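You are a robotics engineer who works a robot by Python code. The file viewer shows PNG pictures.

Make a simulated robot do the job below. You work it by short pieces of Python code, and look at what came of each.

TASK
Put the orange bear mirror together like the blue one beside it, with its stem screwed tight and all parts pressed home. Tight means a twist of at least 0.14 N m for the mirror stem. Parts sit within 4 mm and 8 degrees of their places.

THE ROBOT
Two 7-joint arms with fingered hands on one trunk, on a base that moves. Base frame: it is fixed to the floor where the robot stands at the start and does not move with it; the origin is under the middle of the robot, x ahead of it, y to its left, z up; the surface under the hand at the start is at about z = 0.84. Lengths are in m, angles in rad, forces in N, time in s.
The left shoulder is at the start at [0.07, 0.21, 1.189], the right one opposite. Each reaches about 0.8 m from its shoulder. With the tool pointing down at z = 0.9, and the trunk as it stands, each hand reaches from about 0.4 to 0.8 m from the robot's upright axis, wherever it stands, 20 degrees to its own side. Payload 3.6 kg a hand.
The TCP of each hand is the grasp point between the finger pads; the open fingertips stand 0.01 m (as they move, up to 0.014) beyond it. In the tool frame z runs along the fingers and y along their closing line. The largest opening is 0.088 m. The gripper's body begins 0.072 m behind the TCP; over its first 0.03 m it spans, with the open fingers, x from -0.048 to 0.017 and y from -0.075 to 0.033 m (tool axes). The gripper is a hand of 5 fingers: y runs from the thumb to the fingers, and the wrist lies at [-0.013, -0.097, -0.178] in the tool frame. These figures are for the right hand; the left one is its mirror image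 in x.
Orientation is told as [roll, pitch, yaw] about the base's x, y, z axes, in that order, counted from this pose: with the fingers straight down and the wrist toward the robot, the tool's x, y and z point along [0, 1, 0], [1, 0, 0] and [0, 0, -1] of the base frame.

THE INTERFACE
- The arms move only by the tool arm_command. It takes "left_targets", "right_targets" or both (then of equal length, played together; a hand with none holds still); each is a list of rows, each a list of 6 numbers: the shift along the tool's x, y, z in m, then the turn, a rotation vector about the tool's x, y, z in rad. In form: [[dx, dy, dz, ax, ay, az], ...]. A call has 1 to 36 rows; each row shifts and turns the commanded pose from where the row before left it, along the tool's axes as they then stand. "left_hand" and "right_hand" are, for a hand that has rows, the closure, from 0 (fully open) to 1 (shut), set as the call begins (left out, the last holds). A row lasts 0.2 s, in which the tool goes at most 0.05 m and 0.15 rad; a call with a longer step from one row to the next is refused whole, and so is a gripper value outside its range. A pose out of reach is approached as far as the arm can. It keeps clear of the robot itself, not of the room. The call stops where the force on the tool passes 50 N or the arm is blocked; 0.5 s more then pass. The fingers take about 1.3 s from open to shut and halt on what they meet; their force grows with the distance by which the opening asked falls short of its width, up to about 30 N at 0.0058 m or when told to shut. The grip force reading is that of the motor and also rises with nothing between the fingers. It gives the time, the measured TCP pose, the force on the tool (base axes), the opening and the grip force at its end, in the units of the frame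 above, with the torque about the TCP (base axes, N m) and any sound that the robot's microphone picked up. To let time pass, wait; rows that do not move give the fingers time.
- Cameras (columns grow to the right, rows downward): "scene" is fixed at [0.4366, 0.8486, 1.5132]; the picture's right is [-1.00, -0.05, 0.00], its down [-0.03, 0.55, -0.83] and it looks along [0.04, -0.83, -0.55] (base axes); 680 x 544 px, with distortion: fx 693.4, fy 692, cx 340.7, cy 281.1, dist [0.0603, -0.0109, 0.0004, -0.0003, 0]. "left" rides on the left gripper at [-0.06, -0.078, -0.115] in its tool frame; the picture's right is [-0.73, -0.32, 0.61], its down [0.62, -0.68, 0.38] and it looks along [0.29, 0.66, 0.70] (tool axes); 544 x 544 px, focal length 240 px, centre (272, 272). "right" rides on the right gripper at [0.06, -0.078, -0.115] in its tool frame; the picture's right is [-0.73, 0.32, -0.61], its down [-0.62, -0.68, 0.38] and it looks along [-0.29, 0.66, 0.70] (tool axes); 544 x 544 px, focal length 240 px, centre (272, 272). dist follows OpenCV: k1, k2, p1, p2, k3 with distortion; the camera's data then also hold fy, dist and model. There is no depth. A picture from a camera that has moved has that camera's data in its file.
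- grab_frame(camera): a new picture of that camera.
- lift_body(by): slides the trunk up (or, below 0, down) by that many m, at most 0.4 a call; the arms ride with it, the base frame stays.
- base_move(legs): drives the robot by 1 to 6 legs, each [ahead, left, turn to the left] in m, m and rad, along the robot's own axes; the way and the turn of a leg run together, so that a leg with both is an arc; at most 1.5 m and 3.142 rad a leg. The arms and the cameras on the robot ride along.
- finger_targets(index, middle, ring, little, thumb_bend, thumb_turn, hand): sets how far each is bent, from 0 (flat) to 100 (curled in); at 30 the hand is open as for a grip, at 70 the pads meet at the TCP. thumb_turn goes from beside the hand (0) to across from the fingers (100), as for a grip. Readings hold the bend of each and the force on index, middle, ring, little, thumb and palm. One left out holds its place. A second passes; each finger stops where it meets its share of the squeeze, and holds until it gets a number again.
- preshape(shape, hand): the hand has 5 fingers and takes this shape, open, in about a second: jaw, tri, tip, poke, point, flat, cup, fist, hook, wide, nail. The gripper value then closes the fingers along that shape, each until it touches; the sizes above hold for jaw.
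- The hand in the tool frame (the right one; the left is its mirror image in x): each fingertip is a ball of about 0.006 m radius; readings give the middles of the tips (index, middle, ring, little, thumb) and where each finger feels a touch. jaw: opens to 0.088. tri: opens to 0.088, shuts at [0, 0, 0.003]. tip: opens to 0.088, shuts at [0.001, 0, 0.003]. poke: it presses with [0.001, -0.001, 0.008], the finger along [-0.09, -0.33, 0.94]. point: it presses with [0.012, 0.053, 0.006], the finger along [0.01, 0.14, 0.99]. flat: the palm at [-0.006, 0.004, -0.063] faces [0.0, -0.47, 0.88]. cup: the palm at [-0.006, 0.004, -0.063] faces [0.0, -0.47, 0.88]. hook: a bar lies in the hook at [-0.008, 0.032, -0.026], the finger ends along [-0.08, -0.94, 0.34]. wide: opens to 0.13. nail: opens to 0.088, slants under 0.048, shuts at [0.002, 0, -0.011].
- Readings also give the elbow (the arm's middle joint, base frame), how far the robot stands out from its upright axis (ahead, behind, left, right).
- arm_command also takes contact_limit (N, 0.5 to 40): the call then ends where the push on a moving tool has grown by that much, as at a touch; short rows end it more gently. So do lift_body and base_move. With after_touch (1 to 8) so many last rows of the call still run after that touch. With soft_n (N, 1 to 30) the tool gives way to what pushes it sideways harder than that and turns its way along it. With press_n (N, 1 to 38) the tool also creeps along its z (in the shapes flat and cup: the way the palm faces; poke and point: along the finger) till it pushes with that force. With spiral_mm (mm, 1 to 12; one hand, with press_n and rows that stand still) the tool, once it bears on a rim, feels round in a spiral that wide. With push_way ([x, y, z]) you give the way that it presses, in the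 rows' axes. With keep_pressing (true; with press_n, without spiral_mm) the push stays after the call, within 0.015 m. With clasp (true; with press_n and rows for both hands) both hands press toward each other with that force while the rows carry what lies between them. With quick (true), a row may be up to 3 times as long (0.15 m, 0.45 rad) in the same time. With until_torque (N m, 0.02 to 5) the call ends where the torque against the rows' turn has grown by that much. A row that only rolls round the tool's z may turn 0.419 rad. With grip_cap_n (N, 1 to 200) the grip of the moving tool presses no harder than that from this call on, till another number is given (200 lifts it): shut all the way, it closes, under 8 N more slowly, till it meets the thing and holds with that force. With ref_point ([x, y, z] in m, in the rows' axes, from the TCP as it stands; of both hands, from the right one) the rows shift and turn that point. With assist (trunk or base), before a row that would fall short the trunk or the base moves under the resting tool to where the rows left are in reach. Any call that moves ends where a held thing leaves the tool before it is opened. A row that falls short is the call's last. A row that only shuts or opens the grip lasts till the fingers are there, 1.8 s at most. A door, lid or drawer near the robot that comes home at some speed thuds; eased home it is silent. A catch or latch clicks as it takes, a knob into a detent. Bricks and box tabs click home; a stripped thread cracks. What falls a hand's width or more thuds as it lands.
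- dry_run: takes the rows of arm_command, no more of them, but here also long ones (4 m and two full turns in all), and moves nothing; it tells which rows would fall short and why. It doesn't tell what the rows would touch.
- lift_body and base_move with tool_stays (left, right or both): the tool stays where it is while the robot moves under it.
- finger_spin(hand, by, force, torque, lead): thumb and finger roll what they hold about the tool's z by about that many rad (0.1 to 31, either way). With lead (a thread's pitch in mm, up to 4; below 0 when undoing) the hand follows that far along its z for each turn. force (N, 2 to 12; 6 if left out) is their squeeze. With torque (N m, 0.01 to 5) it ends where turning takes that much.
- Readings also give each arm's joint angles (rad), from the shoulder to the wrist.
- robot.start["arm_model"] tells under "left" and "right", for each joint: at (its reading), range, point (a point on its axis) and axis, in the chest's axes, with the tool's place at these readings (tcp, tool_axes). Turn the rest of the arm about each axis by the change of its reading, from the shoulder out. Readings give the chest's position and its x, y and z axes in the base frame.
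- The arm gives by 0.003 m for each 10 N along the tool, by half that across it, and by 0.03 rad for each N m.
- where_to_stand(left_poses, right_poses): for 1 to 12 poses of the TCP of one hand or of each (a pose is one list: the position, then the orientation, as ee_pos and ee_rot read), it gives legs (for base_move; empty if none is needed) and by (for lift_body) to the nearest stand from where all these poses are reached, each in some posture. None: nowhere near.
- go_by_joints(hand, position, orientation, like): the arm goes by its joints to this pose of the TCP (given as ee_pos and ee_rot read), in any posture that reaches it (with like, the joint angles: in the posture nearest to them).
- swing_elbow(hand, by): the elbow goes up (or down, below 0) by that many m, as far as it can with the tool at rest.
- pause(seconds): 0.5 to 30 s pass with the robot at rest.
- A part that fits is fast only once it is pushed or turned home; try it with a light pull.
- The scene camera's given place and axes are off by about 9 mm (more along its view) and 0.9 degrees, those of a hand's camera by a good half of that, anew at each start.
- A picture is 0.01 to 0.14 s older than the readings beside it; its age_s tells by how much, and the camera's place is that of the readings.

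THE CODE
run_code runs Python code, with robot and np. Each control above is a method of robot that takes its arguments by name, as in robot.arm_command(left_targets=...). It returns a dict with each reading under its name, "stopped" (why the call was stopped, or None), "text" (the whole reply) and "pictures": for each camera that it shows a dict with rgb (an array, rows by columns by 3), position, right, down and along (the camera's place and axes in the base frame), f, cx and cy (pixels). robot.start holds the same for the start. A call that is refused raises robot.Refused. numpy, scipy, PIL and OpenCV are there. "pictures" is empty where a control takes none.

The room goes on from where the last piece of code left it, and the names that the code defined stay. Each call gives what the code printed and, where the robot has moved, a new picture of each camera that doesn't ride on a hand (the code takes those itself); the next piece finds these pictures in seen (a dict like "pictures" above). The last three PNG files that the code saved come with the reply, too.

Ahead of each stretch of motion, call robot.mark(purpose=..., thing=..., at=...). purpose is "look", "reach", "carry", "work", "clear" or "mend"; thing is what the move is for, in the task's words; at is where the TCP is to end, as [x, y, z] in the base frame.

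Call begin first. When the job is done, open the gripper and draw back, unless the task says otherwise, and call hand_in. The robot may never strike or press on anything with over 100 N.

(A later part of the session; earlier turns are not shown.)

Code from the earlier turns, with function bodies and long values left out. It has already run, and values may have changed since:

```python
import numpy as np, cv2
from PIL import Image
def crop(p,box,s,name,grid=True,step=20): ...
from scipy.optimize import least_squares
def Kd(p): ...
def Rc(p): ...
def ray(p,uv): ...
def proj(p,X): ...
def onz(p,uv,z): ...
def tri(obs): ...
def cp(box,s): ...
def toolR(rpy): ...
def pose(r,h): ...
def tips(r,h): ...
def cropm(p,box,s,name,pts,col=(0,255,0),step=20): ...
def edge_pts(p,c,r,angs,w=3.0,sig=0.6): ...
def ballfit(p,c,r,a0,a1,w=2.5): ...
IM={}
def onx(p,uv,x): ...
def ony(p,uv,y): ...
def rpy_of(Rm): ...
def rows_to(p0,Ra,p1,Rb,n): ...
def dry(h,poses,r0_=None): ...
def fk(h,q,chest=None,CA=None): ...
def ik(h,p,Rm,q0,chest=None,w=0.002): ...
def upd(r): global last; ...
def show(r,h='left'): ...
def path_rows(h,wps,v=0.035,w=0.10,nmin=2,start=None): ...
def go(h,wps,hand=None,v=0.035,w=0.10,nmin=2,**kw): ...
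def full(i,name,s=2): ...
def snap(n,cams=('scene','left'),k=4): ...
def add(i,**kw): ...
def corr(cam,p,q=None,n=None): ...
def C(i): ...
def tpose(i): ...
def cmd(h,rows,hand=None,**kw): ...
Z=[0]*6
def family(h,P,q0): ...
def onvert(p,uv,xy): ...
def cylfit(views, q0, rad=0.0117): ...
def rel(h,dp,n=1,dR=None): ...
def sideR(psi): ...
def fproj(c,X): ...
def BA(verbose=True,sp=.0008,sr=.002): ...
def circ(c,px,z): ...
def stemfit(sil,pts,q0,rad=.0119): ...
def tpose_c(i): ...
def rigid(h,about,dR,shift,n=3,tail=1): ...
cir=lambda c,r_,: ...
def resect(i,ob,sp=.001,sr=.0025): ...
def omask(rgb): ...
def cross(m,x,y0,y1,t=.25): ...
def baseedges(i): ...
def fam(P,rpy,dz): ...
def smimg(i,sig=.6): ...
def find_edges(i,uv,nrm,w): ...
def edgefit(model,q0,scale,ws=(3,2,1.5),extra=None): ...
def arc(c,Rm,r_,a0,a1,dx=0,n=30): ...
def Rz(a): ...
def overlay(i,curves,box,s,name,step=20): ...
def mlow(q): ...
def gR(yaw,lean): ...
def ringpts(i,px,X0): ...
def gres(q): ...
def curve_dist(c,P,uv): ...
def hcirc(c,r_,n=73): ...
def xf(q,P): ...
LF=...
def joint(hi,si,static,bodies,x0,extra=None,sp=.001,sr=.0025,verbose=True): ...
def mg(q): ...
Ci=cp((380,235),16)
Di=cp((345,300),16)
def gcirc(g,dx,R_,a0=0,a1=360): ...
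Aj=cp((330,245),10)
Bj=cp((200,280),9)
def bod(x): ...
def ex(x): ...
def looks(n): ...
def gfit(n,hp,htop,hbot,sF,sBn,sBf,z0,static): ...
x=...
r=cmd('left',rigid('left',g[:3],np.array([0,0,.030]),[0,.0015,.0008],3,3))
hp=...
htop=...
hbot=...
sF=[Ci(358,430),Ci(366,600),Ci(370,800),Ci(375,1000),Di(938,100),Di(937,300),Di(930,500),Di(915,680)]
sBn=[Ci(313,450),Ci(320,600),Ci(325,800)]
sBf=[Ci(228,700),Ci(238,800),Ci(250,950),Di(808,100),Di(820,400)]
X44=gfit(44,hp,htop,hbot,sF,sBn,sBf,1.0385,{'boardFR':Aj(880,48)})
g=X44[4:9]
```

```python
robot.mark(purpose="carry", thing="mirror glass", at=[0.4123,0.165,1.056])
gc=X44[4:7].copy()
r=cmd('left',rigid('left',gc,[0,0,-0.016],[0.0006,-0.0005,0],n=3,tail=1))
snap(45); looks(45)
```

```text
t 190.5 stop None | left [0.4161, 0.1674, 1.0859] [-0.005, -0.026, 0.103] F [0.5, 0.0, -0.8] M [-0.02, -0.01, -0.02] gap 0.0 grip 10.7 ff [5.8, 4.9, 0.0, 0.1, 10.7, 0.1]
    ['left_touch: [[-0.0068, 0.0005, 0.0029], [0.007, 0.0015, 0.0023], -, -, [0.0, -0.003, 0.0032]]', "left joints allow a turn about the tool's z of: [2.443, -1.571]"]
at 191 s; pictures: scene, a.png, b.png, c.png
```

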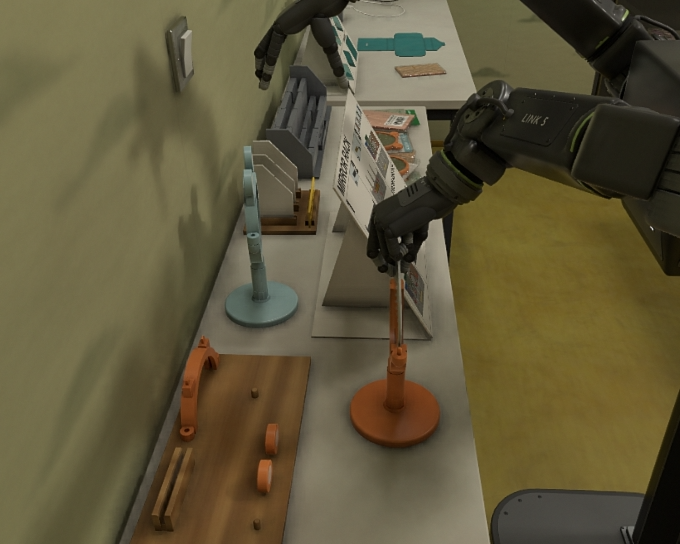

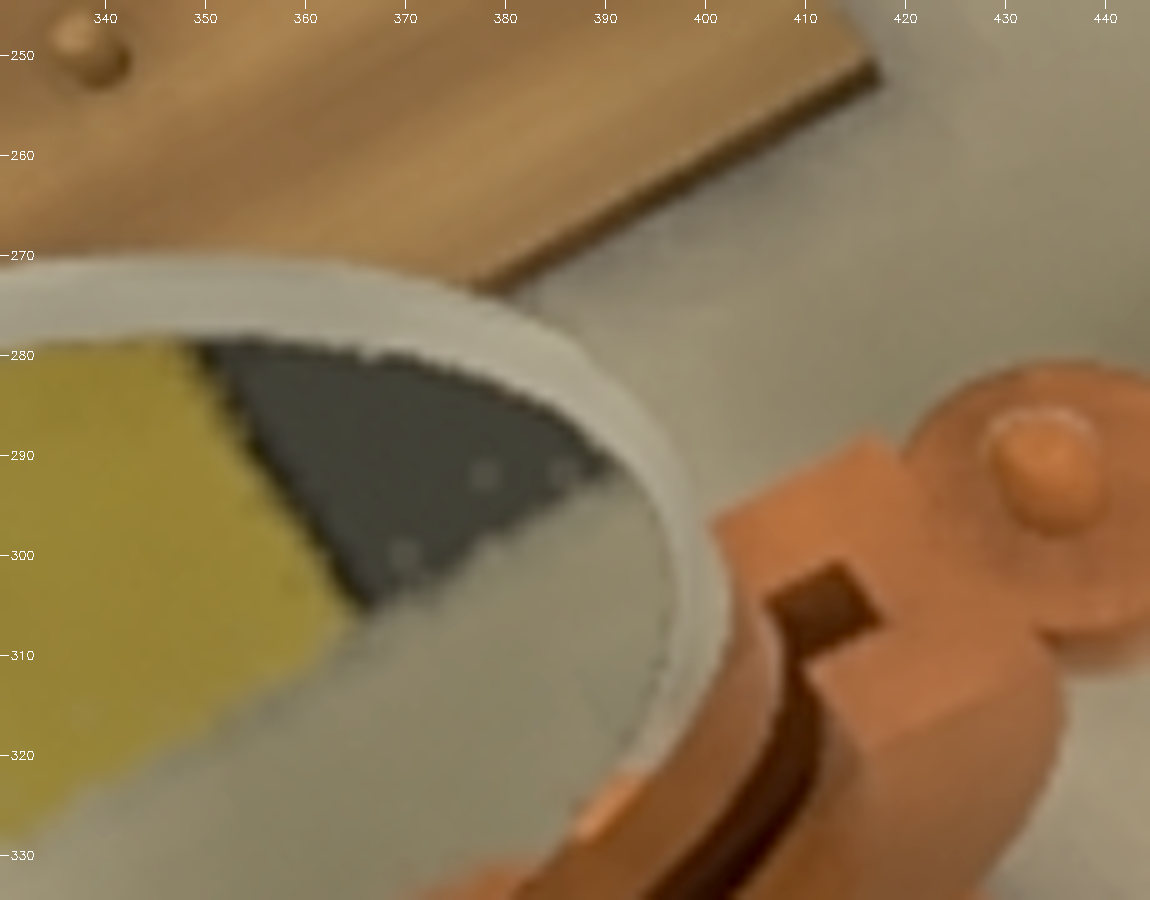

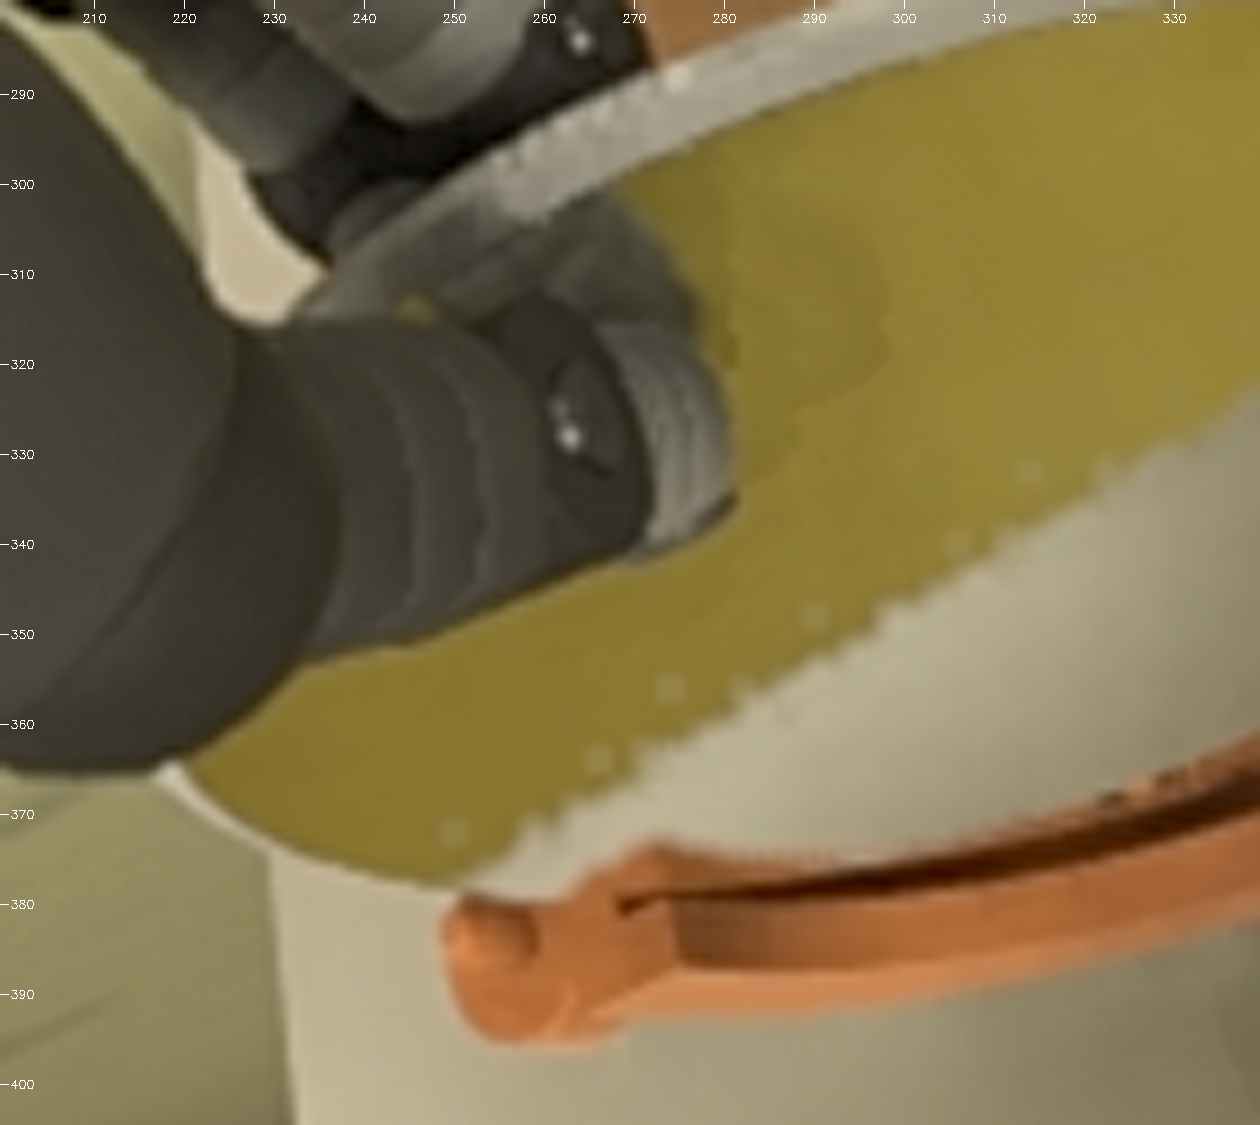

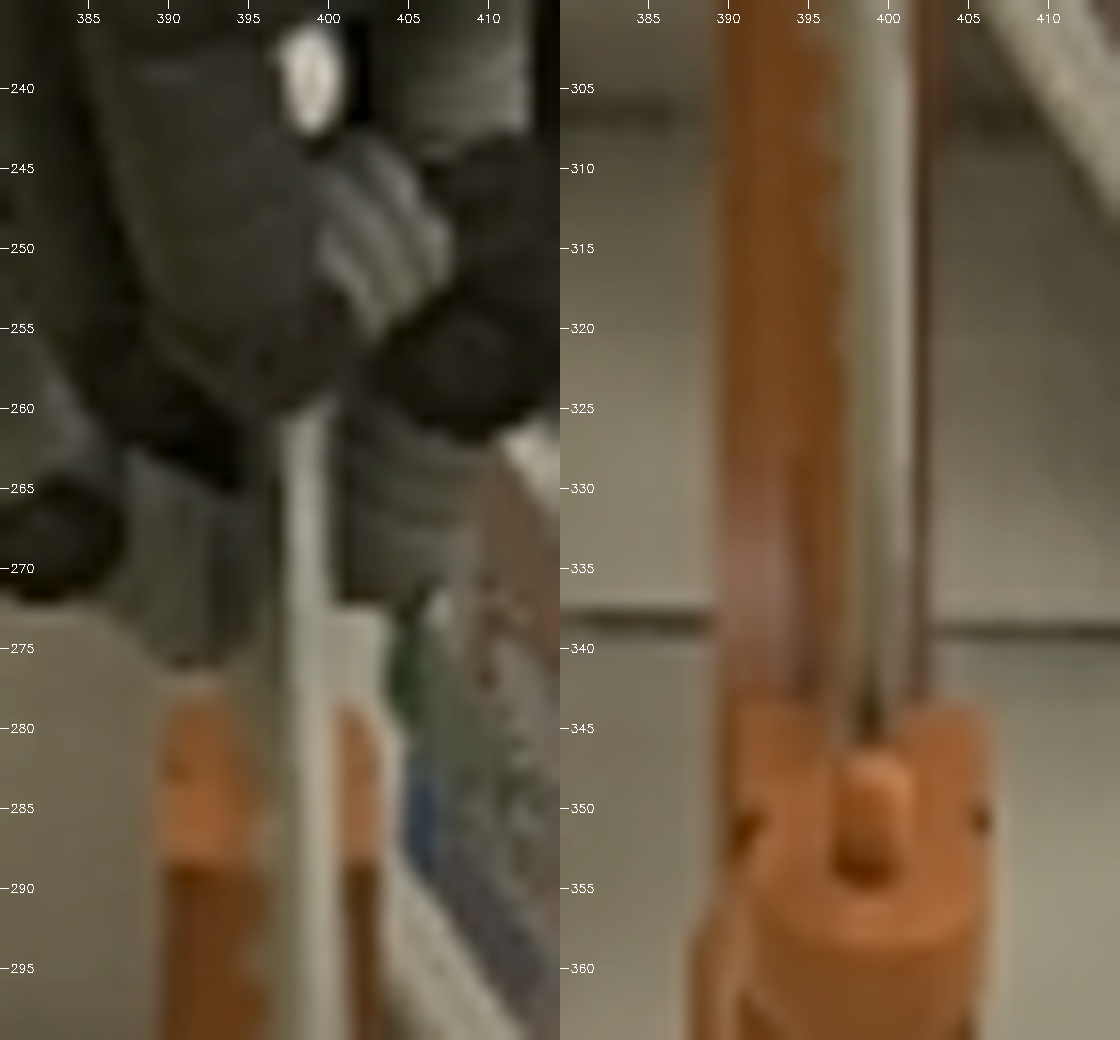

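```python
hp=dict(inB=Aj(708,522),inF=Aj(865,752),grB=Aj(765,600),grF=Aj(805,668),grbB=Aj(840,560),grbF=Aj(885,622),outB=Aj(870,433),LinF=Bj(682,965))
htop=[Aj(*u) for u in[(20,260),(200,252),(350,262),(480,292),(580,345)]]+[Bj(*u) for u in [(330,275),(500,160),(700,52),(830,0)]]
hbot=[Aj(*u) for u in[(732,600),(712,690),(680,740),(645,780)]]+[Bj(*u) for u in [(158,778),(270,848),(400,882),(520,902)]]
sF=[Ci(326,430),Ci(332,600),Ci(338,800),Ci(345,1000),Di(910,100),Di(914,300),Di(912,500),Di(903,680)]
sBn=[Ci(283,450),Ci(287,600),Ci(293,800)]
sBf=[Ci(238,700),Ci(250,800),Ci(262,950),Di(828,100),Di(840,400)]
X45=gfit(45,hp,htop,hbot,sF,sBn,sBf,1.0392,{'boardFR':Aj(876,56)})
g=X45[4:9]
a=overlay('s45',[gcirc(g,.0018,.0617),gcirc(g,-.0018,.0617)]+[xf(np.r_[X45[:3],0,0,X45[3]],v) for v in LF.values()],(375,250,425,365),9,'a.png')
```

```text
cam [-0.0002  0.0014 -0.0011 -0.0025 -0.0022 -0.0017] 
res [[-0.8, -0.1], [-0.3, 0.1], [-0.1, -0.2], [-0.6, 0.1], [-0.1, -0.3], [0.1, -0.0], [0.2, 0.1], [0.9, -0.2], [0.3, 0.2], [0.3, -0.0], [-0.3, 0.3], [-0.2, 0.1], [-0.1, 0.1], [0.5, -0.2], [0.3, -0.1], [-0.3, -0.1, -0.1, -0.1, 0.5, 0.6, 0.8, -0.0, -0.4], [-0.0, -0.4, 0.2, 0.9, -0.6, 0.2, 0.6, -0.2], [-0.2, -0.3, -0.4, -0.2, 0.1, 0.2, 0.1, -0.4], [0.4, 0.2, 0.2], [0.5, -0.2, -0.8, -0.9, -1.0], [0.1, 0.5, 0.1]]
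sd [0.0002 0.0004 0.0003 0.0028 0.0001 0.0004 0.0006 0.0025 0.0027]
[0.4123 0.162  1.0105 0.0043 0.4125 0.1644 1.0406 0.0202 0.0258] frame yaw 0.24831763683969763 glass yaw/lean [1.1578 1.4768] centre rel [0.0002 0.0025 0.0301]
-1 [ 0.0005 -0.0546  0.0066]
1 [-0.0013  0.0595  0.0066]
at 191 s; pictures: a.png
```

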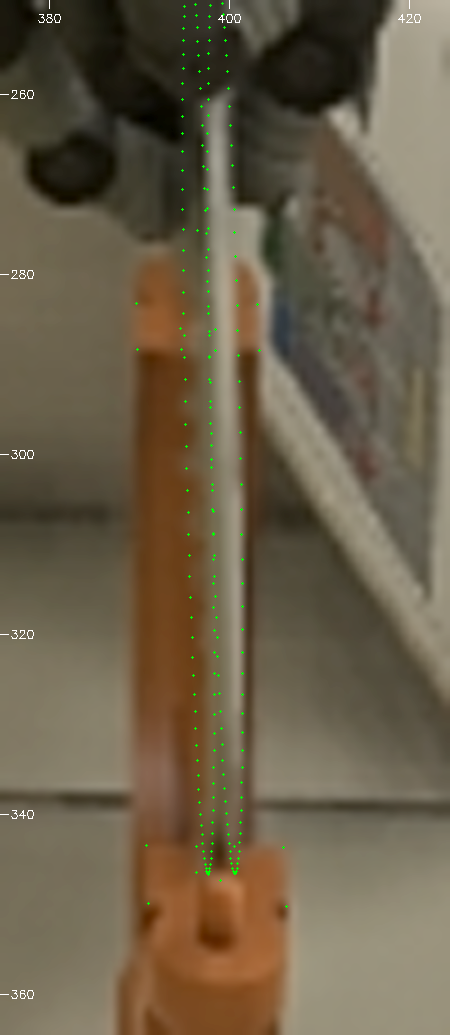

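```python
a=crop(IM['l44'][1],(245,362,305,397),18,'a.png',step=10);b=crop(IM['l45'][1],(245,362,305,397),18,'a.png',step=10);Image.fromarray(np.vstack([a,b])).save('a.png')
ims=[crop(IM[k][1],(385,325,412,360),14,'b.png',step=5) for k in('s36','s39','s44','s45') if k in IM]
Image.fromarray(np.hstack(ims)).save('b.png')
print([k for k in IM])
for k in('s36','s39','s44','s45'):
    if k in IM:
        for y in (338,341,344,345):
            print(k,y,IM[k][1]['rgb'][y,393:407,2].tolist(),IM[k][1]['rgb'][y,393:407,0].tolist())
```

```text
['s0', 'l0', 'r0', 's1', 'l1', 's2', 'l2', 's3', 'l3', 's4', 'l4', 's5', 'l5', 's6', 'l6', 'l7', 'l8', 'l9', 's10', 'l10', 's11', 'l11', 's12', 'l12', 's13', 'l13', 's14', 'l14', 's15', 'l15', 's16', 'l16', 's17', 'l17', 's18', 'l18', 's19', 'l19', 'l20', 's21', 'l21', 's22', 'l22', 's23', 'l23', 's24', 'l24', 'l25', 'l26', 's27', 'l27', 's28', 'l28', 's29', 'l29', 's30', 'l30', 's31', 'l31', 's32', 'l32', 's33', 'l33', 's34', 'l34', 's35', 'l35', 's36', 'l36', 's37', 'l37', 's38', 'l38', 's39', 'l39', 's40', 'l40', 's41', 'l41', 's42', 'l42', 's43', 'l43', 's44', 'l44', 's45', 'l45']
s36 338 [13, 12, 11, 10, 9, 10, 9, 8, 7, 8, 17, 14, 13, 14] [24, 23, 22, 21, 20, 20, 19, 18, 17, 19, 29, 26, 25, 25]
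s36 341 [12, 12, 12, 12, 10, 10, 10, 10, 9, 8, 13, 15, 13, 12] [24, 24, 22, 22, 21, 21, 20, 20, 19, 18, 24, 26, 24, 24]
s36 344 [13, 13, 13, 12, 12, 10, 10, 10, 11, 10, 10, 13, 14, 14] [24, 24, 24, 24, 22, 20, 21, 21, 21, 20, 22, 25, 27, 26]
s36 345 [14, 14, 13, 13, 12, 11, 11, 11, 12, 11, 11, 12, 14, 13] [26, 25, 24, 24, 23, 22, 22, 22, 22, 21, 22, 24, 26, 26]
s39 338 [47, 42, 33, 42, 44, 35, 36, 65, 28, 18, 59, 70, 70, 72] [88, 76, 64, 76, 82, 70, 67, 100, 70, 60, 93, 97, 94, 94]
s39 341 [34, 32, 26, 40, 46, 27, 30, 58, 31, 23, 52, 71, 69, 65] [80, 68, 54, 66, 76, 56, 59, 89, 67, 58, 82, 95, 90, 86]
s39 344 [39, 41, 42, 45, 40, 19, 23, 52, 42, 37, 43, 45, 50, 59] [118, 115, 107, 98, 80, 49, 53, 90, 94, 98, 107, 108, 108, 106]
s39 345 [32, 32, 34, 38, 36, 19, 25, 46, 41, 36, 34, 34, 40, 54] [122, 121, 116, 106, 86, 58, 63, 92, 104, 112, 115, 116, 114, 112]
s44 338 [49, 36, 22, 24, 35, 47, 45, 42, 78, 50, 50, 66, 67, 69] [97, 85, 74, 76, 82, 86, 79, 73, 108, 80, 78, 90, 90, 90]
s44 341 [35, 27, 19, 20, 28, 41, 38, 33, 84, 37, 52, 69, 69, 66] [90, 81, 74, 76, 79, 82, 72, 65, 115, 68, 80, 92, 90, 86]
s44 344 [24, 21, 19, 26, 42, 27, 18, 21, 45, 32, 37, 47, 50, 62] [94, 87, 80, 82, 88, 64, 51, 57, 90, 86, 94, 103, 103, 106]
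s44 345 [22, 20, 19, 26, 44, 26, 10, 2, 28, 32, 33, 32, 38, 52] [96, 91, 85, 82, 90, 65, 48, 46, 84, 100, 106, 106, 107, 108]
s45 338 [50, 39, 25, 22, 26, 43, 39, 49, 56, 34, 62, 71, 71, 72] [96, 82, 72, 76, 79, 86, 74, 81, 88, 66, 92, 96, 94, 95]
s45 341 [37, 30, 20, 22, 32, 36, 31, 50, 44, 29, 54, 71, 70, 66] [85, 72, 61, 69, 79, 76, 66, 84, 79, 62, 82, 94, 91, 86]
s45 344 [28, 26, 22, 26, 32, 21, 6, 34, 39, 38, 44, 44, 50, 60] [98, 90, 82, 82, 80, 59, 41, 75, 92, 98, 107, 107, 108, 108]
s45 345 [24, 21, 22, 26, 37, 22, 7, 31, 37, 34, 33, 34, 40, 55] [100, 95, 90, 86, 86, 63, 48, 80, 100, 109, 112, 114, 115, 114]
at 191 s; pictures: a.png, b.png
```

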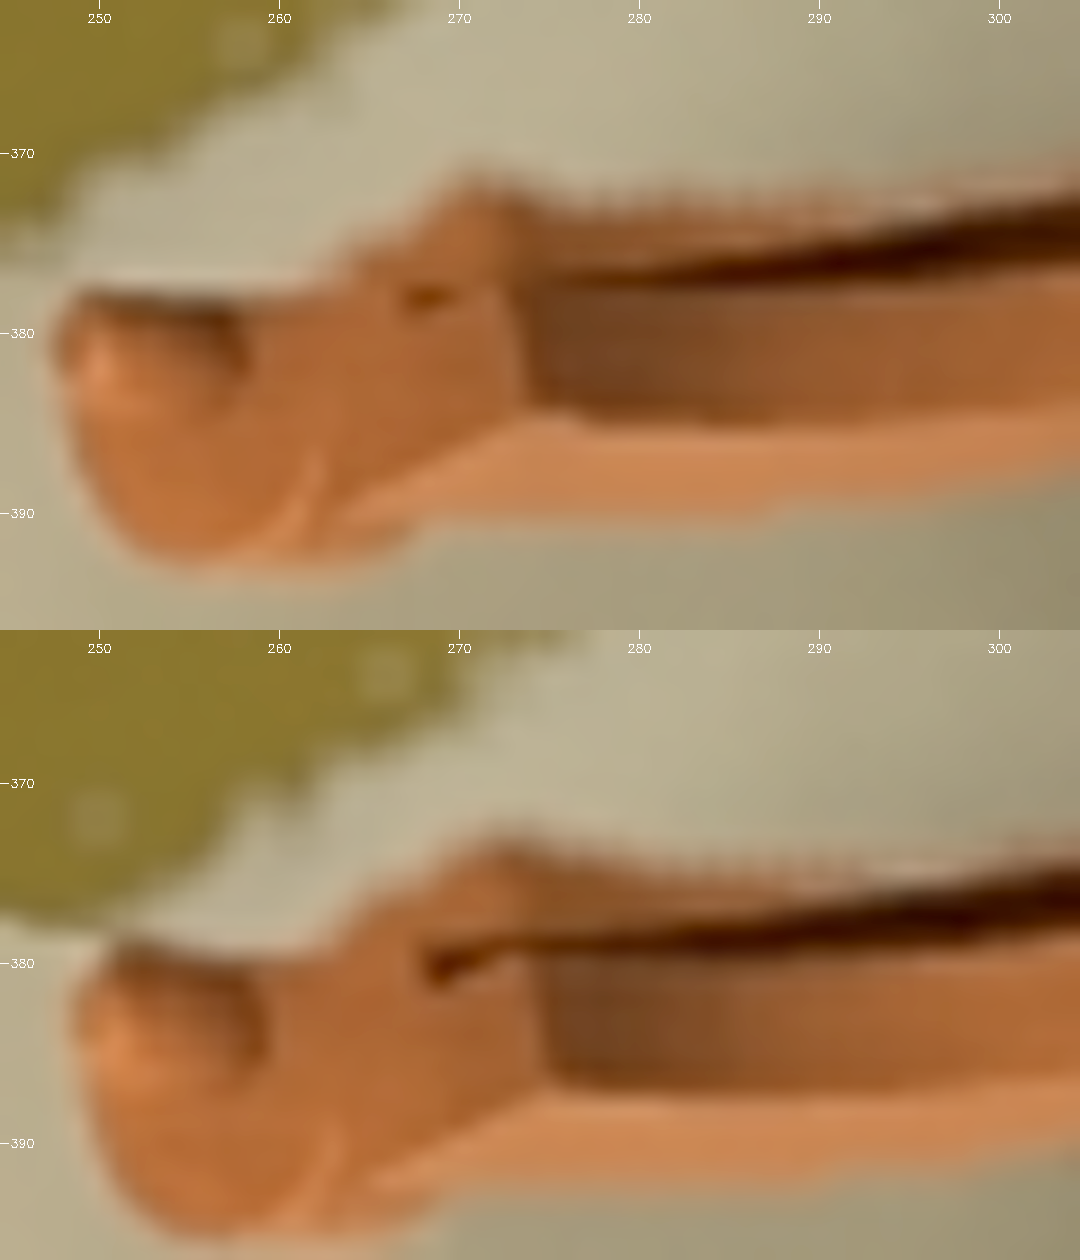

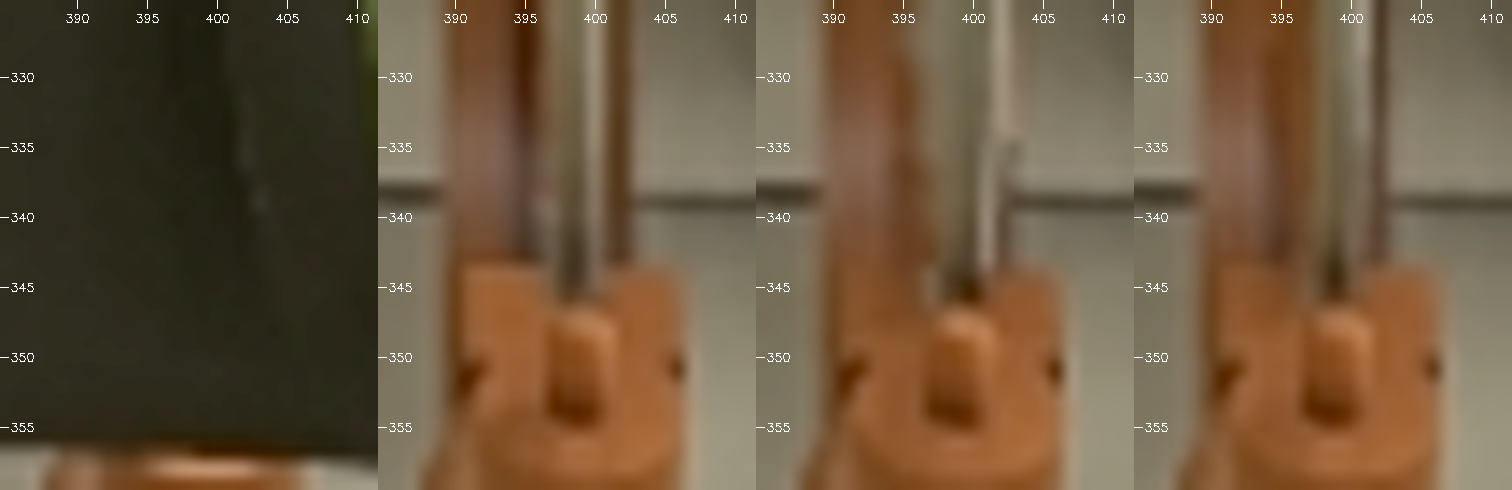

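```python
r=cmd('left',rel('left',[-0.0005,0,-0.009],6)+[Z,Z,Z],contact_limit=2.5)
print(r.get('left_mean force'))
snap(46); looks(46)
```

```text
t 192.5 stop None | left [0.4143, 0.168, 1.0755] [-0.007, -0.025, 0.101] F [0.4, -0.3, -0.2] M [0.03, 0.03, -0.02] gap 0.0 grip 11.3 ff [5.8, 5.0, 0.0, 0.0, 10.7, 0.0]
    ['left_mean force: [0.33, 0.19, -0.87]', 'left_touch: [[-0.0066, 0.0015, 0.0035], [0.0069, 0.0016, 0.003], -, -, [-0.0004, -0.0029, 0.0028]]', 'right_mean force: [-0.17, -0.2, 0.1]', "left joints allow a turn about the tool's z of: [2.618, -1.571]"]
[0.33, 0.19, -0.87]
at 193 s; pictures: scene, a.png, b.png, c.png
```

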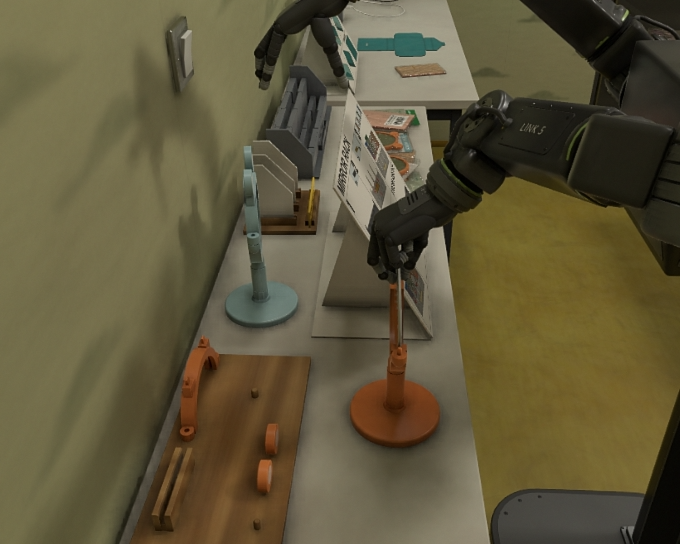

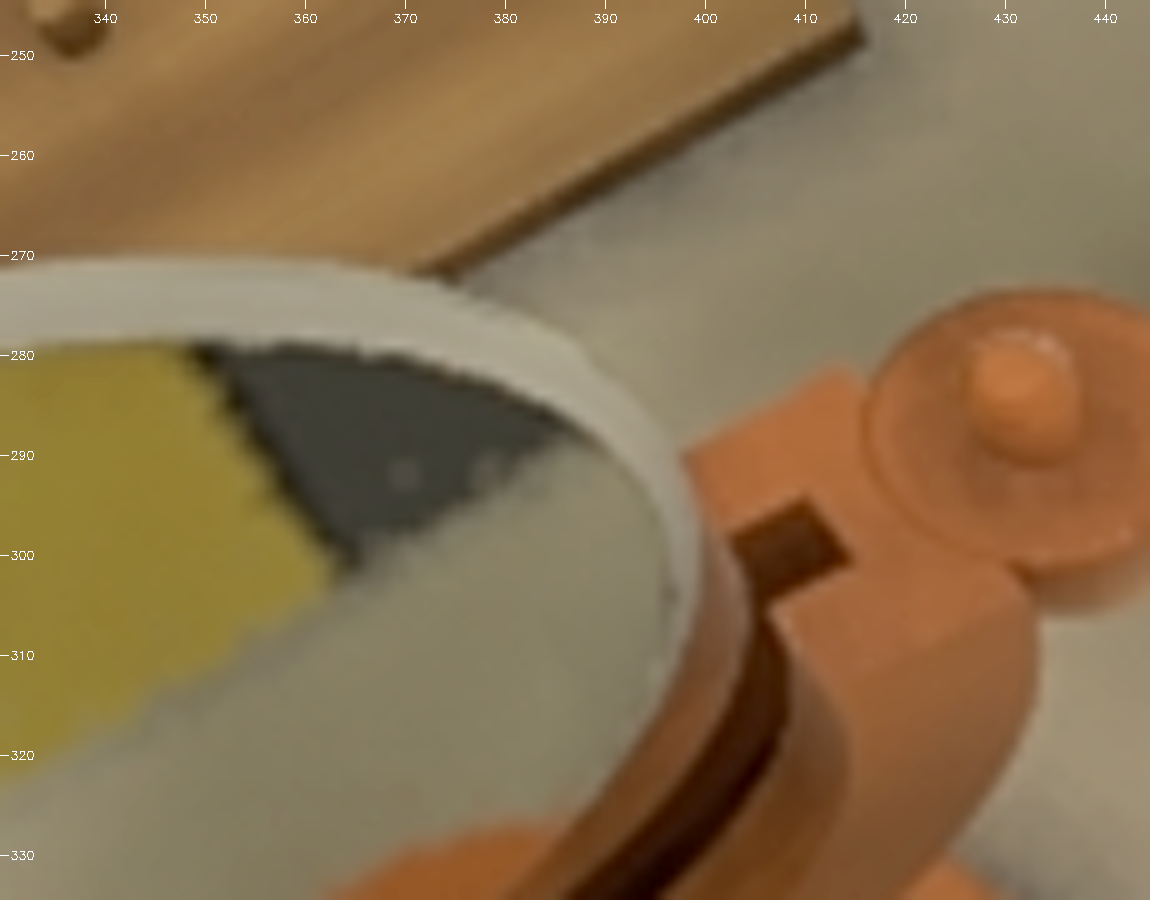

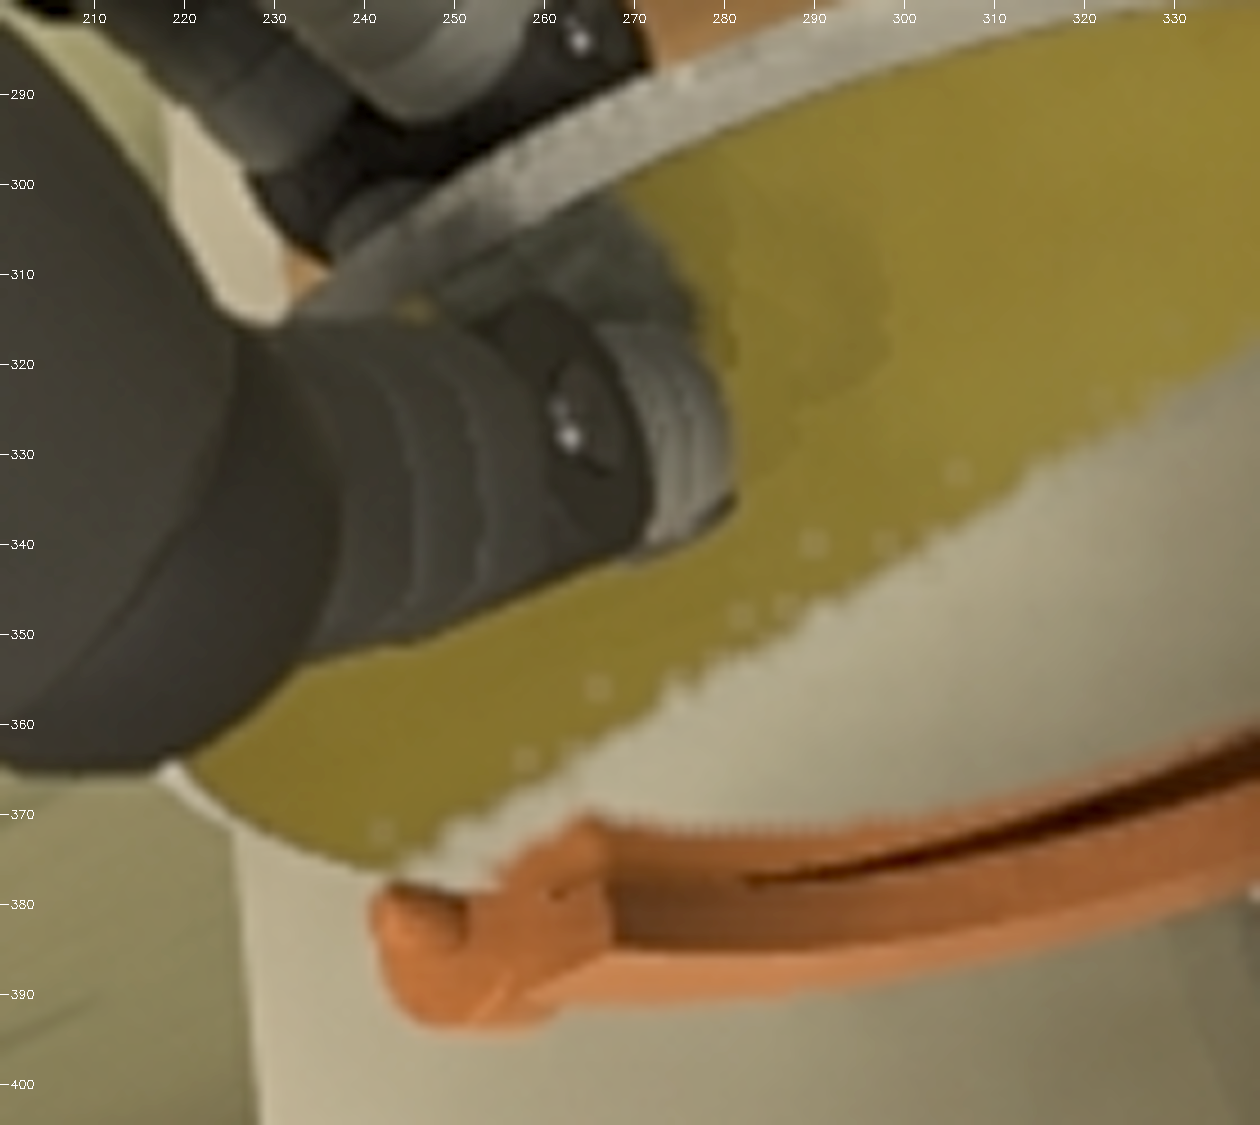

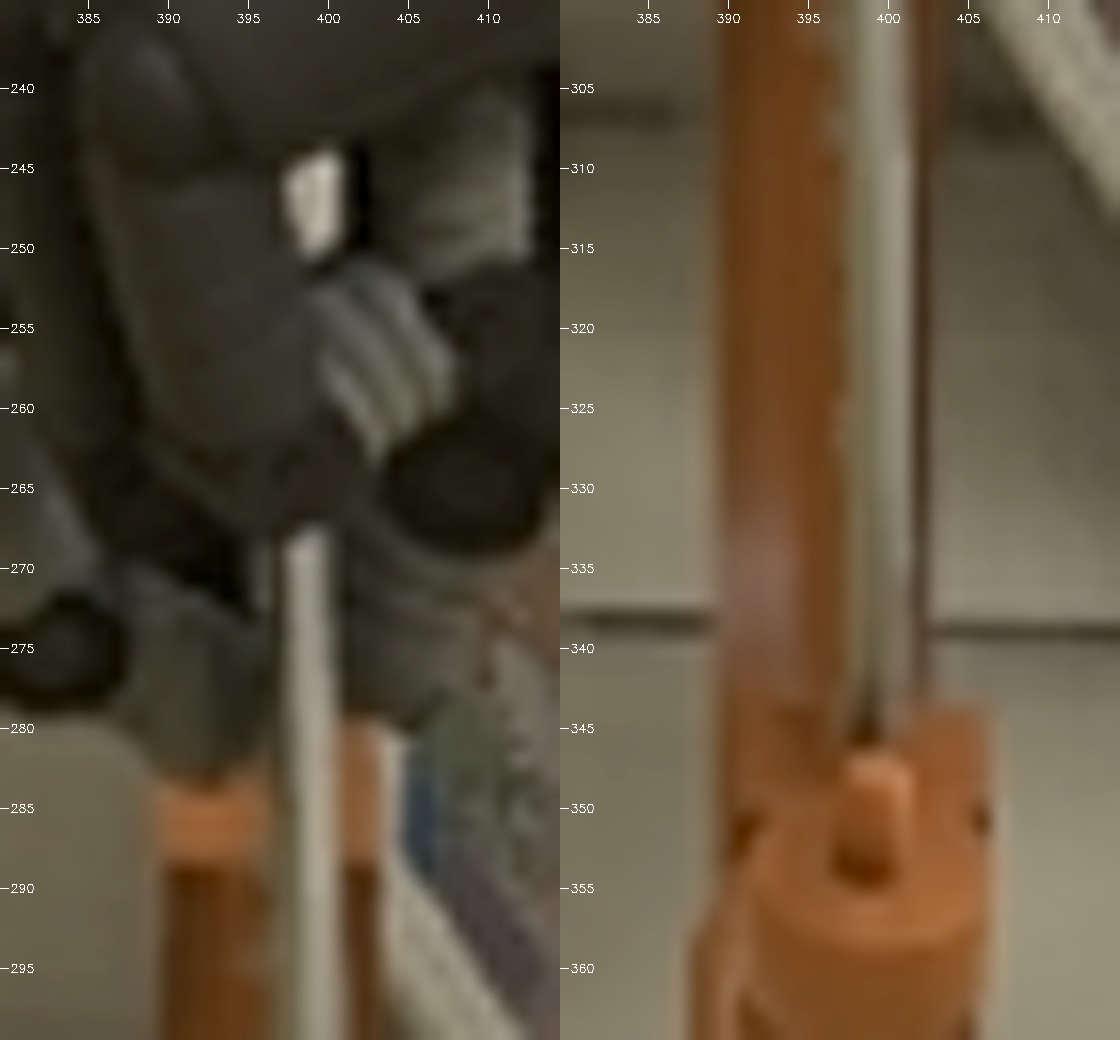

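```python
hp=dict(inB=Aj(682,460),inF=Aj(838,695),grB=Aj(730,537),grF=Aj(768,608),grbB=Aj(806,497),grbF=Aj(852,562),outB=Aj(840,365),LinF=Bj(610,945))
htop=[Aj(*u) for u in[(20,262),(200,253),(350,262),(480,292),(580,347)]]+[Bj(*u) for u in [(330,275),(500,162),(700,53),(835,0)]]
hbot=[Aj(*u) for u in[(700,560),(690,650),(660,715),(620,775)]]+[Bj(*u) for u in [(160,778),(270,842),(400,878)]]
sF=[Ci(330,560),Ci(334,650),Ci(338,800),Ci(345,1000),Di(908,100),Di(912,300),Di(914,500),Di(912,680)]
sBn=[Ci(285,560),Ci(290,700),Ci(296,850)]
sBf=[Ci(262,790),Ci(262,950),Di(832,100),Di(842,400)]
X46=gfit(46,hp,htop,hbot,sF,sBn,sBf,1.0305,{'boardFR':Aj(860,20)})
g=X46[4:9]
a=overlay('l46',[gcirc(g,.0018,.0617),gcirc(g,-.0018,.0617)]+[xf(np.r_[X46[:3],0,0,X46[3]],v) for v in LF.values()],(200,245,445,405),5,'a.png')
```

```text
cam [-0.0008  0.0011 -0.0005 -0.003  -0.0005 -0.001 ] 
res [[-1.3, -0.3], [-1.4, 0.1], [-0.8, -0.3], [-0.6, 0.3], [0.1, -0.3], [0.2, -0.0], [0.3, -0.1], [0.7, -0.0], [1.4, -0.1], [0.4, -0.0], [-0.2, 0.3], [-0.1, 0.1], [0.0, 0.1], [0.8, -0.3], [0.6, -0.1], [-0.0, 0.1, -0.2, -0.6, -0.4, 0.5, 1.0, 0.1, -0.1], [0.6, 0.2, 0.3, 0.4, -0.7, 0.4, 0.4], [-0.3, -0.3, -0.5, -0.3, -0.2, 0.0, 0.3, 0.4], [0.1, 0.1, 0.2], [-1.4, -1.4, -1.8, -2.0], [0.2, 0.0, 0.1]]
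sd [0.0002 0.0004 0.0003 0.0034 0.0002 0.0004 0.0007 0.0032 0.0032]
[0.412  0.162  1.0105 0.0011 0.4125 0.1658 1.0306 0.0229 0.0161] frame yaw 0.06238074628004243 glass yaw/lean [1.3141 0.9226] centre rel [0.0005 0.0038 0.0201]
-1 [ 0.0015 -0.0545  0.    ]
1 [-0.0011  0.0621  0.    ]
at 193 s; pictures: a.png
```

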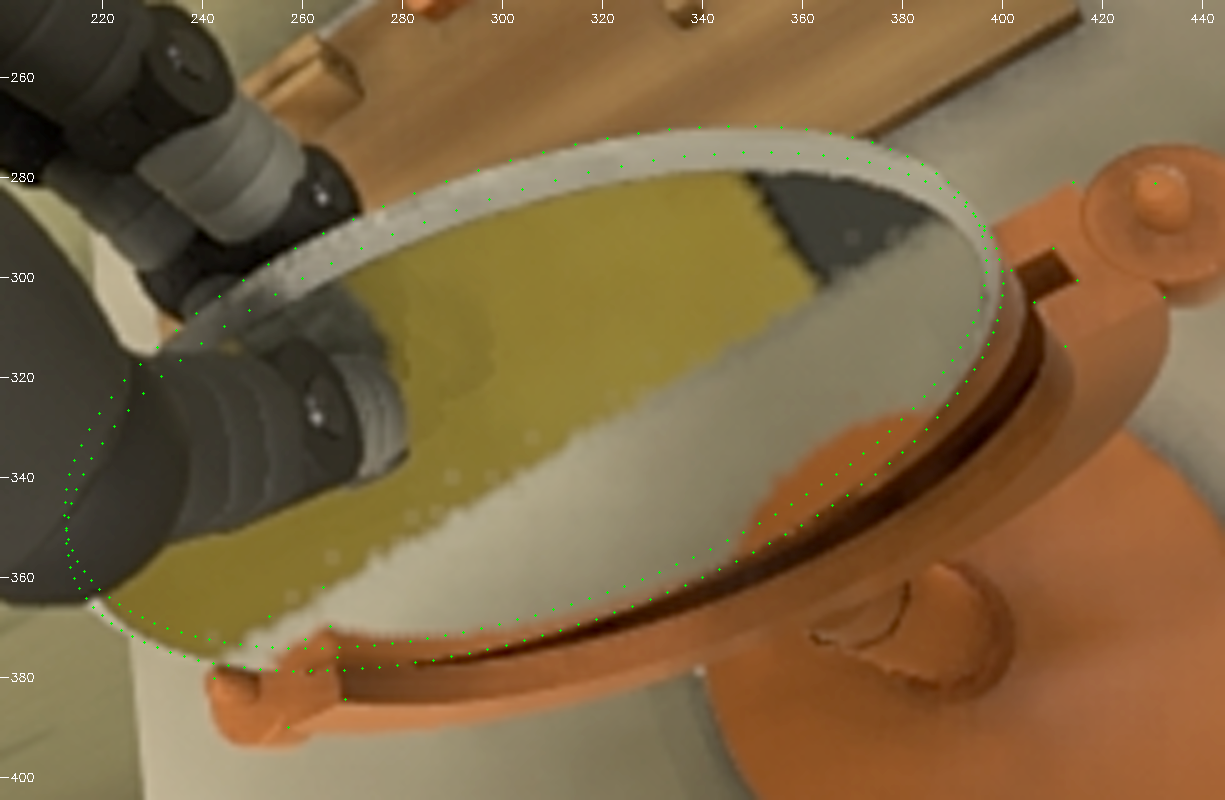

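```python
crop(IM['l46'][1],(0,0,544,544),2,'a.png',step=40)
crop(IM['l46'][1],(235,285,405,395),8,'b.png',step=10)
None
```

```text
at 193 s; pictures: a.png, b.png
```

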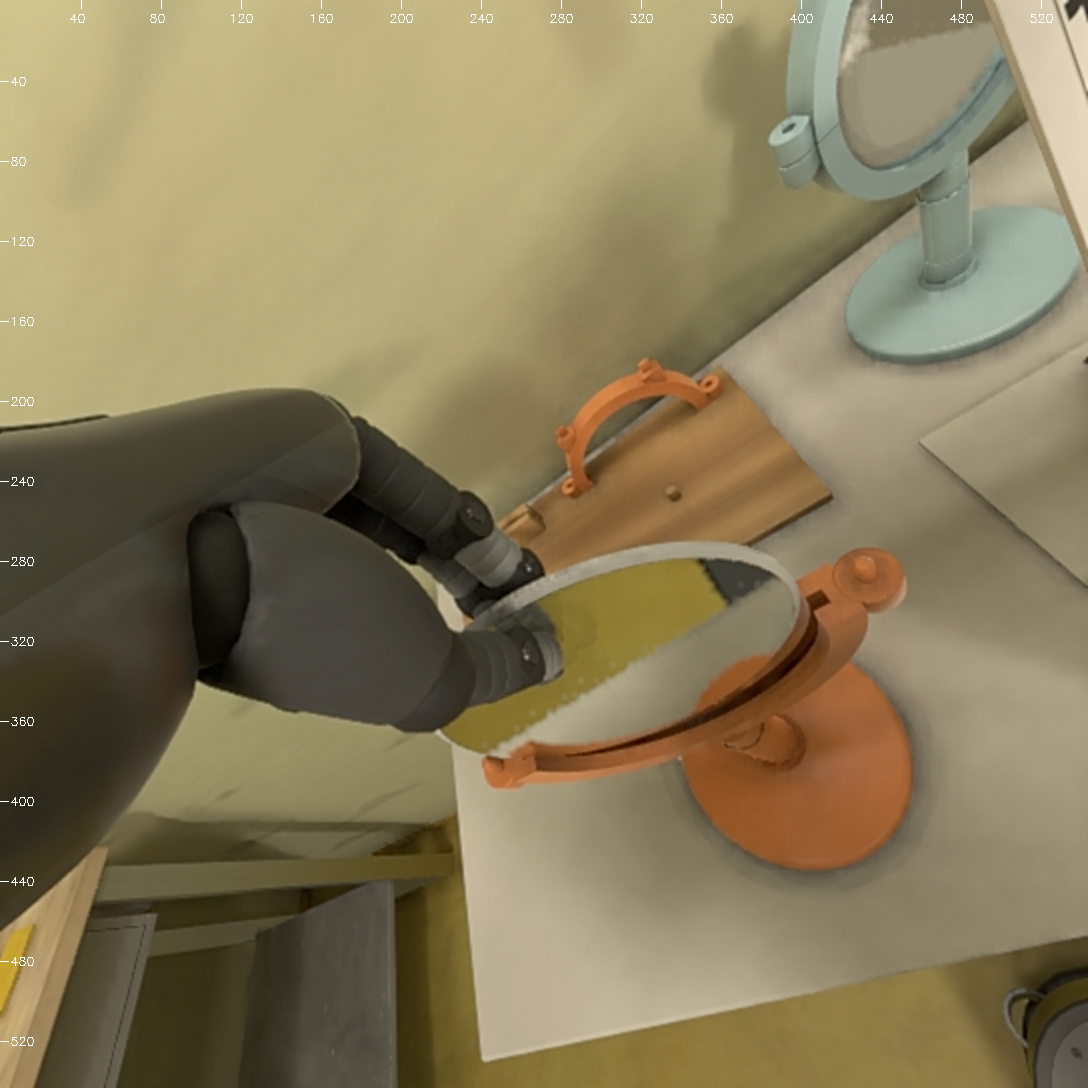

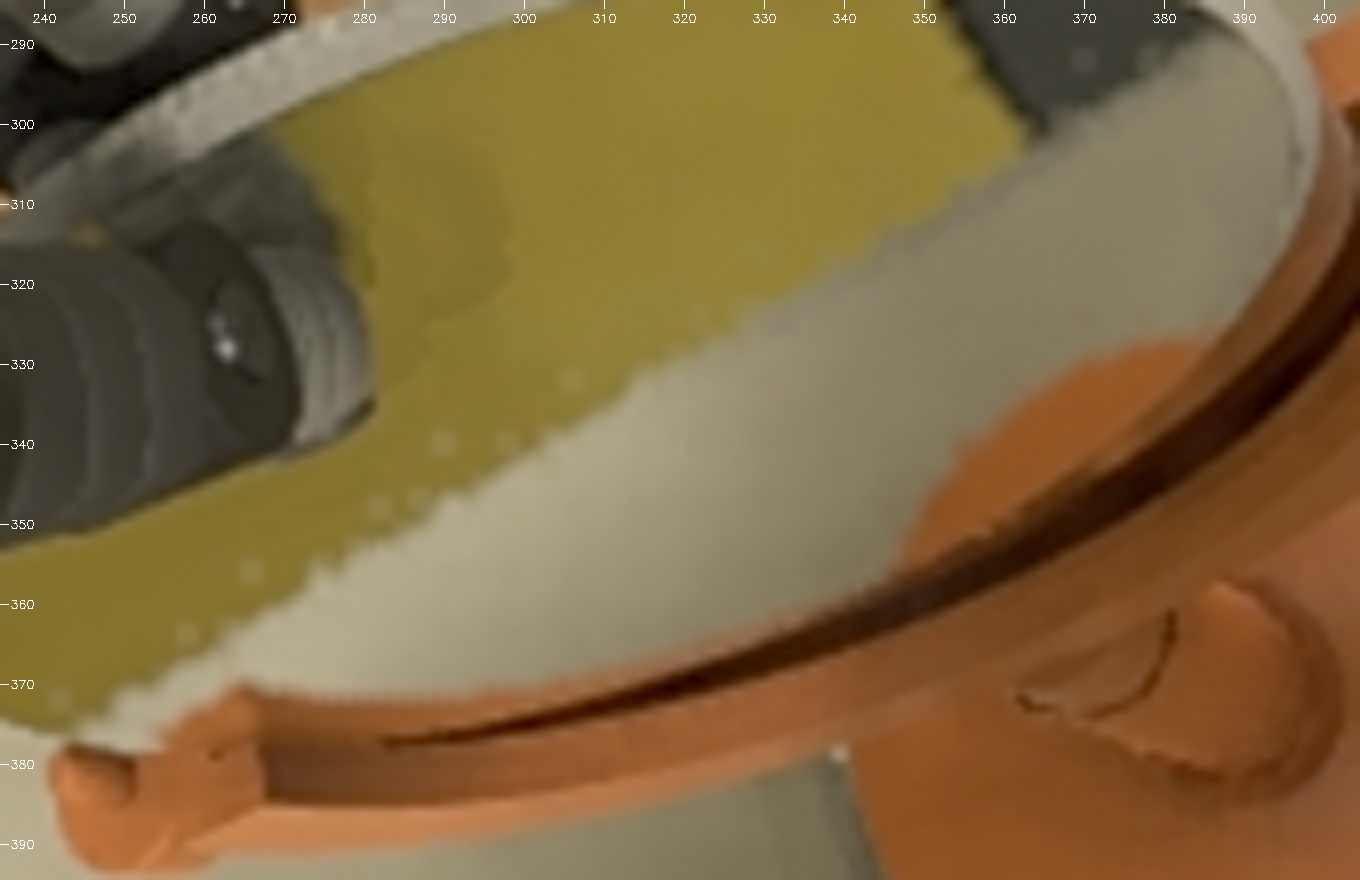

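```python
Mb=cp((235,285),8); Mf=cp((0,0),2)
c46=C('l46')
# refine real table edge
def line_fit(i,A_,B_,zz):
    def m(q): 
        ys=np.linspace(0.04,0.42,40); return [(i,np.stack([q[0]+q[1]*(ys-.2),ys,np.full_like(ys,zz)],1))]
    return m
A_=onz(c46,Mf(485,1061),0.842) if True else None
B_=onz(c46,Mf(1086,935),0.842)
print(A_,B_)
sl=(A_[0]-B_[0])/(A_[1]-B_[1]); 
qe=edgefit(line_fit('l46',A_,B_,.842),[A_[0]+sl*(.2-A_[1]),sl],[.001,.01])
ys=np.linspace(-0.1,0.6,200); EDGE=np.stack([qe[0]+qe[1]*(ys-.2),ys,np.full_like(ys,.842)],1)
# base outline (front half as seen directly)
bp=[Mf(*u) for u in[(685,775),(710,825),(760,860),(820,869),(880,845),(910,790),(905,725),(865,668)]]
Pb=np.array([onz(c46,u,0.85) for u in bp]); 
fb=least_squares(lambda q:np.linalg.norm(Pb[:,:2]-q[:2],axis=1)-q[2],[.412,.162,.061]); print('base',fb.x,fb.fun)
an=np.radians(np.linspace(90,270,91)); BC=np.stack([fb.x[0]+fb.x[2]*np.cos(an),fb.x[1]+fb.x[2]*np.sin(an),np.full_like(an,.85)],1)
def mirror_fit(i,X,e_pts,b_pts,l_pts,corner=None):
    c_=C(i); qf=np.r_[X[:3],0,0,X[3]]
    an=np.radians(np.linspace(0,180,91)); LIP=xf(qf,np.stack([np.full_like(an,-.0089),.0575*np.cos(an),-.0575*np.sin(an)],1))
    def refl(P,m):
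        n=gR(m[1],m[2])[:,0]; p0=X[:3]+Rz(X[3])@[m[0],0,0]; return P-2*np.outer((P-p0)@n,n)
    def res(m):
        o=[curve_dist(c_,refl(EDGE,m),np.array(e_pts)),.5*curve_dist(c_,refl(BC,m),np.array(b_pts)),curve_dist(c_,refl(LIP,m),np.array(l_pts))]
        if corner is not None: o.append(np.ravel(fproj(c_,refl(LIP[:1],m))-np.array(corner)))
        res.o=o; return np.concatenate(o)
    f=least_squares(res,[-.002,.01,0],x_scale=[.001,.01,.01],loss='soft_l1'); res(f.x)
    print([np.round(o,1) for o in res.o]); m=f.x
    print('face offset',m[0],'yaw rel',np.degrees(m[1]-X[3]),'lean',np.degrees(m[2]),'near',m[0]-.0575*(m[1]-X[3]),'far',m[0]+.0575*(m[1]-X[3]))
    return m
m46=mirror_fit('l46',X46,[Mb(*u) for u in[(75,735),(200,655),(350,565),(500,470),(640,378),(800,287),(950,192),(1060,133),(1200,45)]],[Mb(*u) for u in[(905,545),(950,465),(1020,400),(1100,352),(1190,340)]],[Mb(*u) for u in[(300,696),(400,697),(560,682),(700,650),(830,600)]],Mb(245,685))
```

```text
[0.3084 0.4297 0.842 ] [0.3078 0.0915 0.842 ]
fit [0.3079 0.0006] median err 0.1 34
base [0.4136 0.1623 0.0633] [-0.0014  0.0014  0.0006 -0.0004 -0.0003 -0.0006  0.0002  0.0005]
[array([-0.3,  0.1, -0.2,  0.1,  0.8, -0. ,  0.3, -0.6, -0.4]), array([ 0.3, -0.2, -0.2, -0.5,  0.3]), array([ 0.3, -0.3, -0.1,  0.1, -0.3]), array([ 0.4, -0.3])]
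face offset -0.0016888148458858482 yaw rel 1.4745791451102865 lean 1.007539565948456 near -0.0031686498627823685 far -0.0002089798289893279
at 193 s; pictures: none, as the robot has not moved
```

```python
gc=X46[4:7].copy()
r=cmd('left',rigid('left',gc,[0,0,-0.02],[-0.0008,-0.0018,0],n=3,tail=2))
snap(47); looks(47)
crop(IM['l47'][1],(235,285,405,395),8,'b.png',step=10); None
```

```text
t 193.6 stop None | left [0.4141, 0.1652, 1.077] [-0.005, -0.028, 0.082] F [-0.3, 0.3, -1.9] M [-0.04, -0.01, 0.0] gap 0.0 grip 10.3 ff [5.8, 4.9, 0.0, 0.0, 10.7, 0.0]
    ['left_mean force: [0.35, 0.02, -0.89]', 'left_touch: [[-0.0078, 0.0006, 0.0033], [0.0071, 0.0019, 0.0036], -, -, [-0.0003, -0.0024, 0.0028]]', 'right_mean force: [0.07, -0.33, -0.21]', "left joints allow a turn about the tool's z of: [2.618, -1.571]"]
at 194 s; pictures: scene, a.png, c.png, b.png
```

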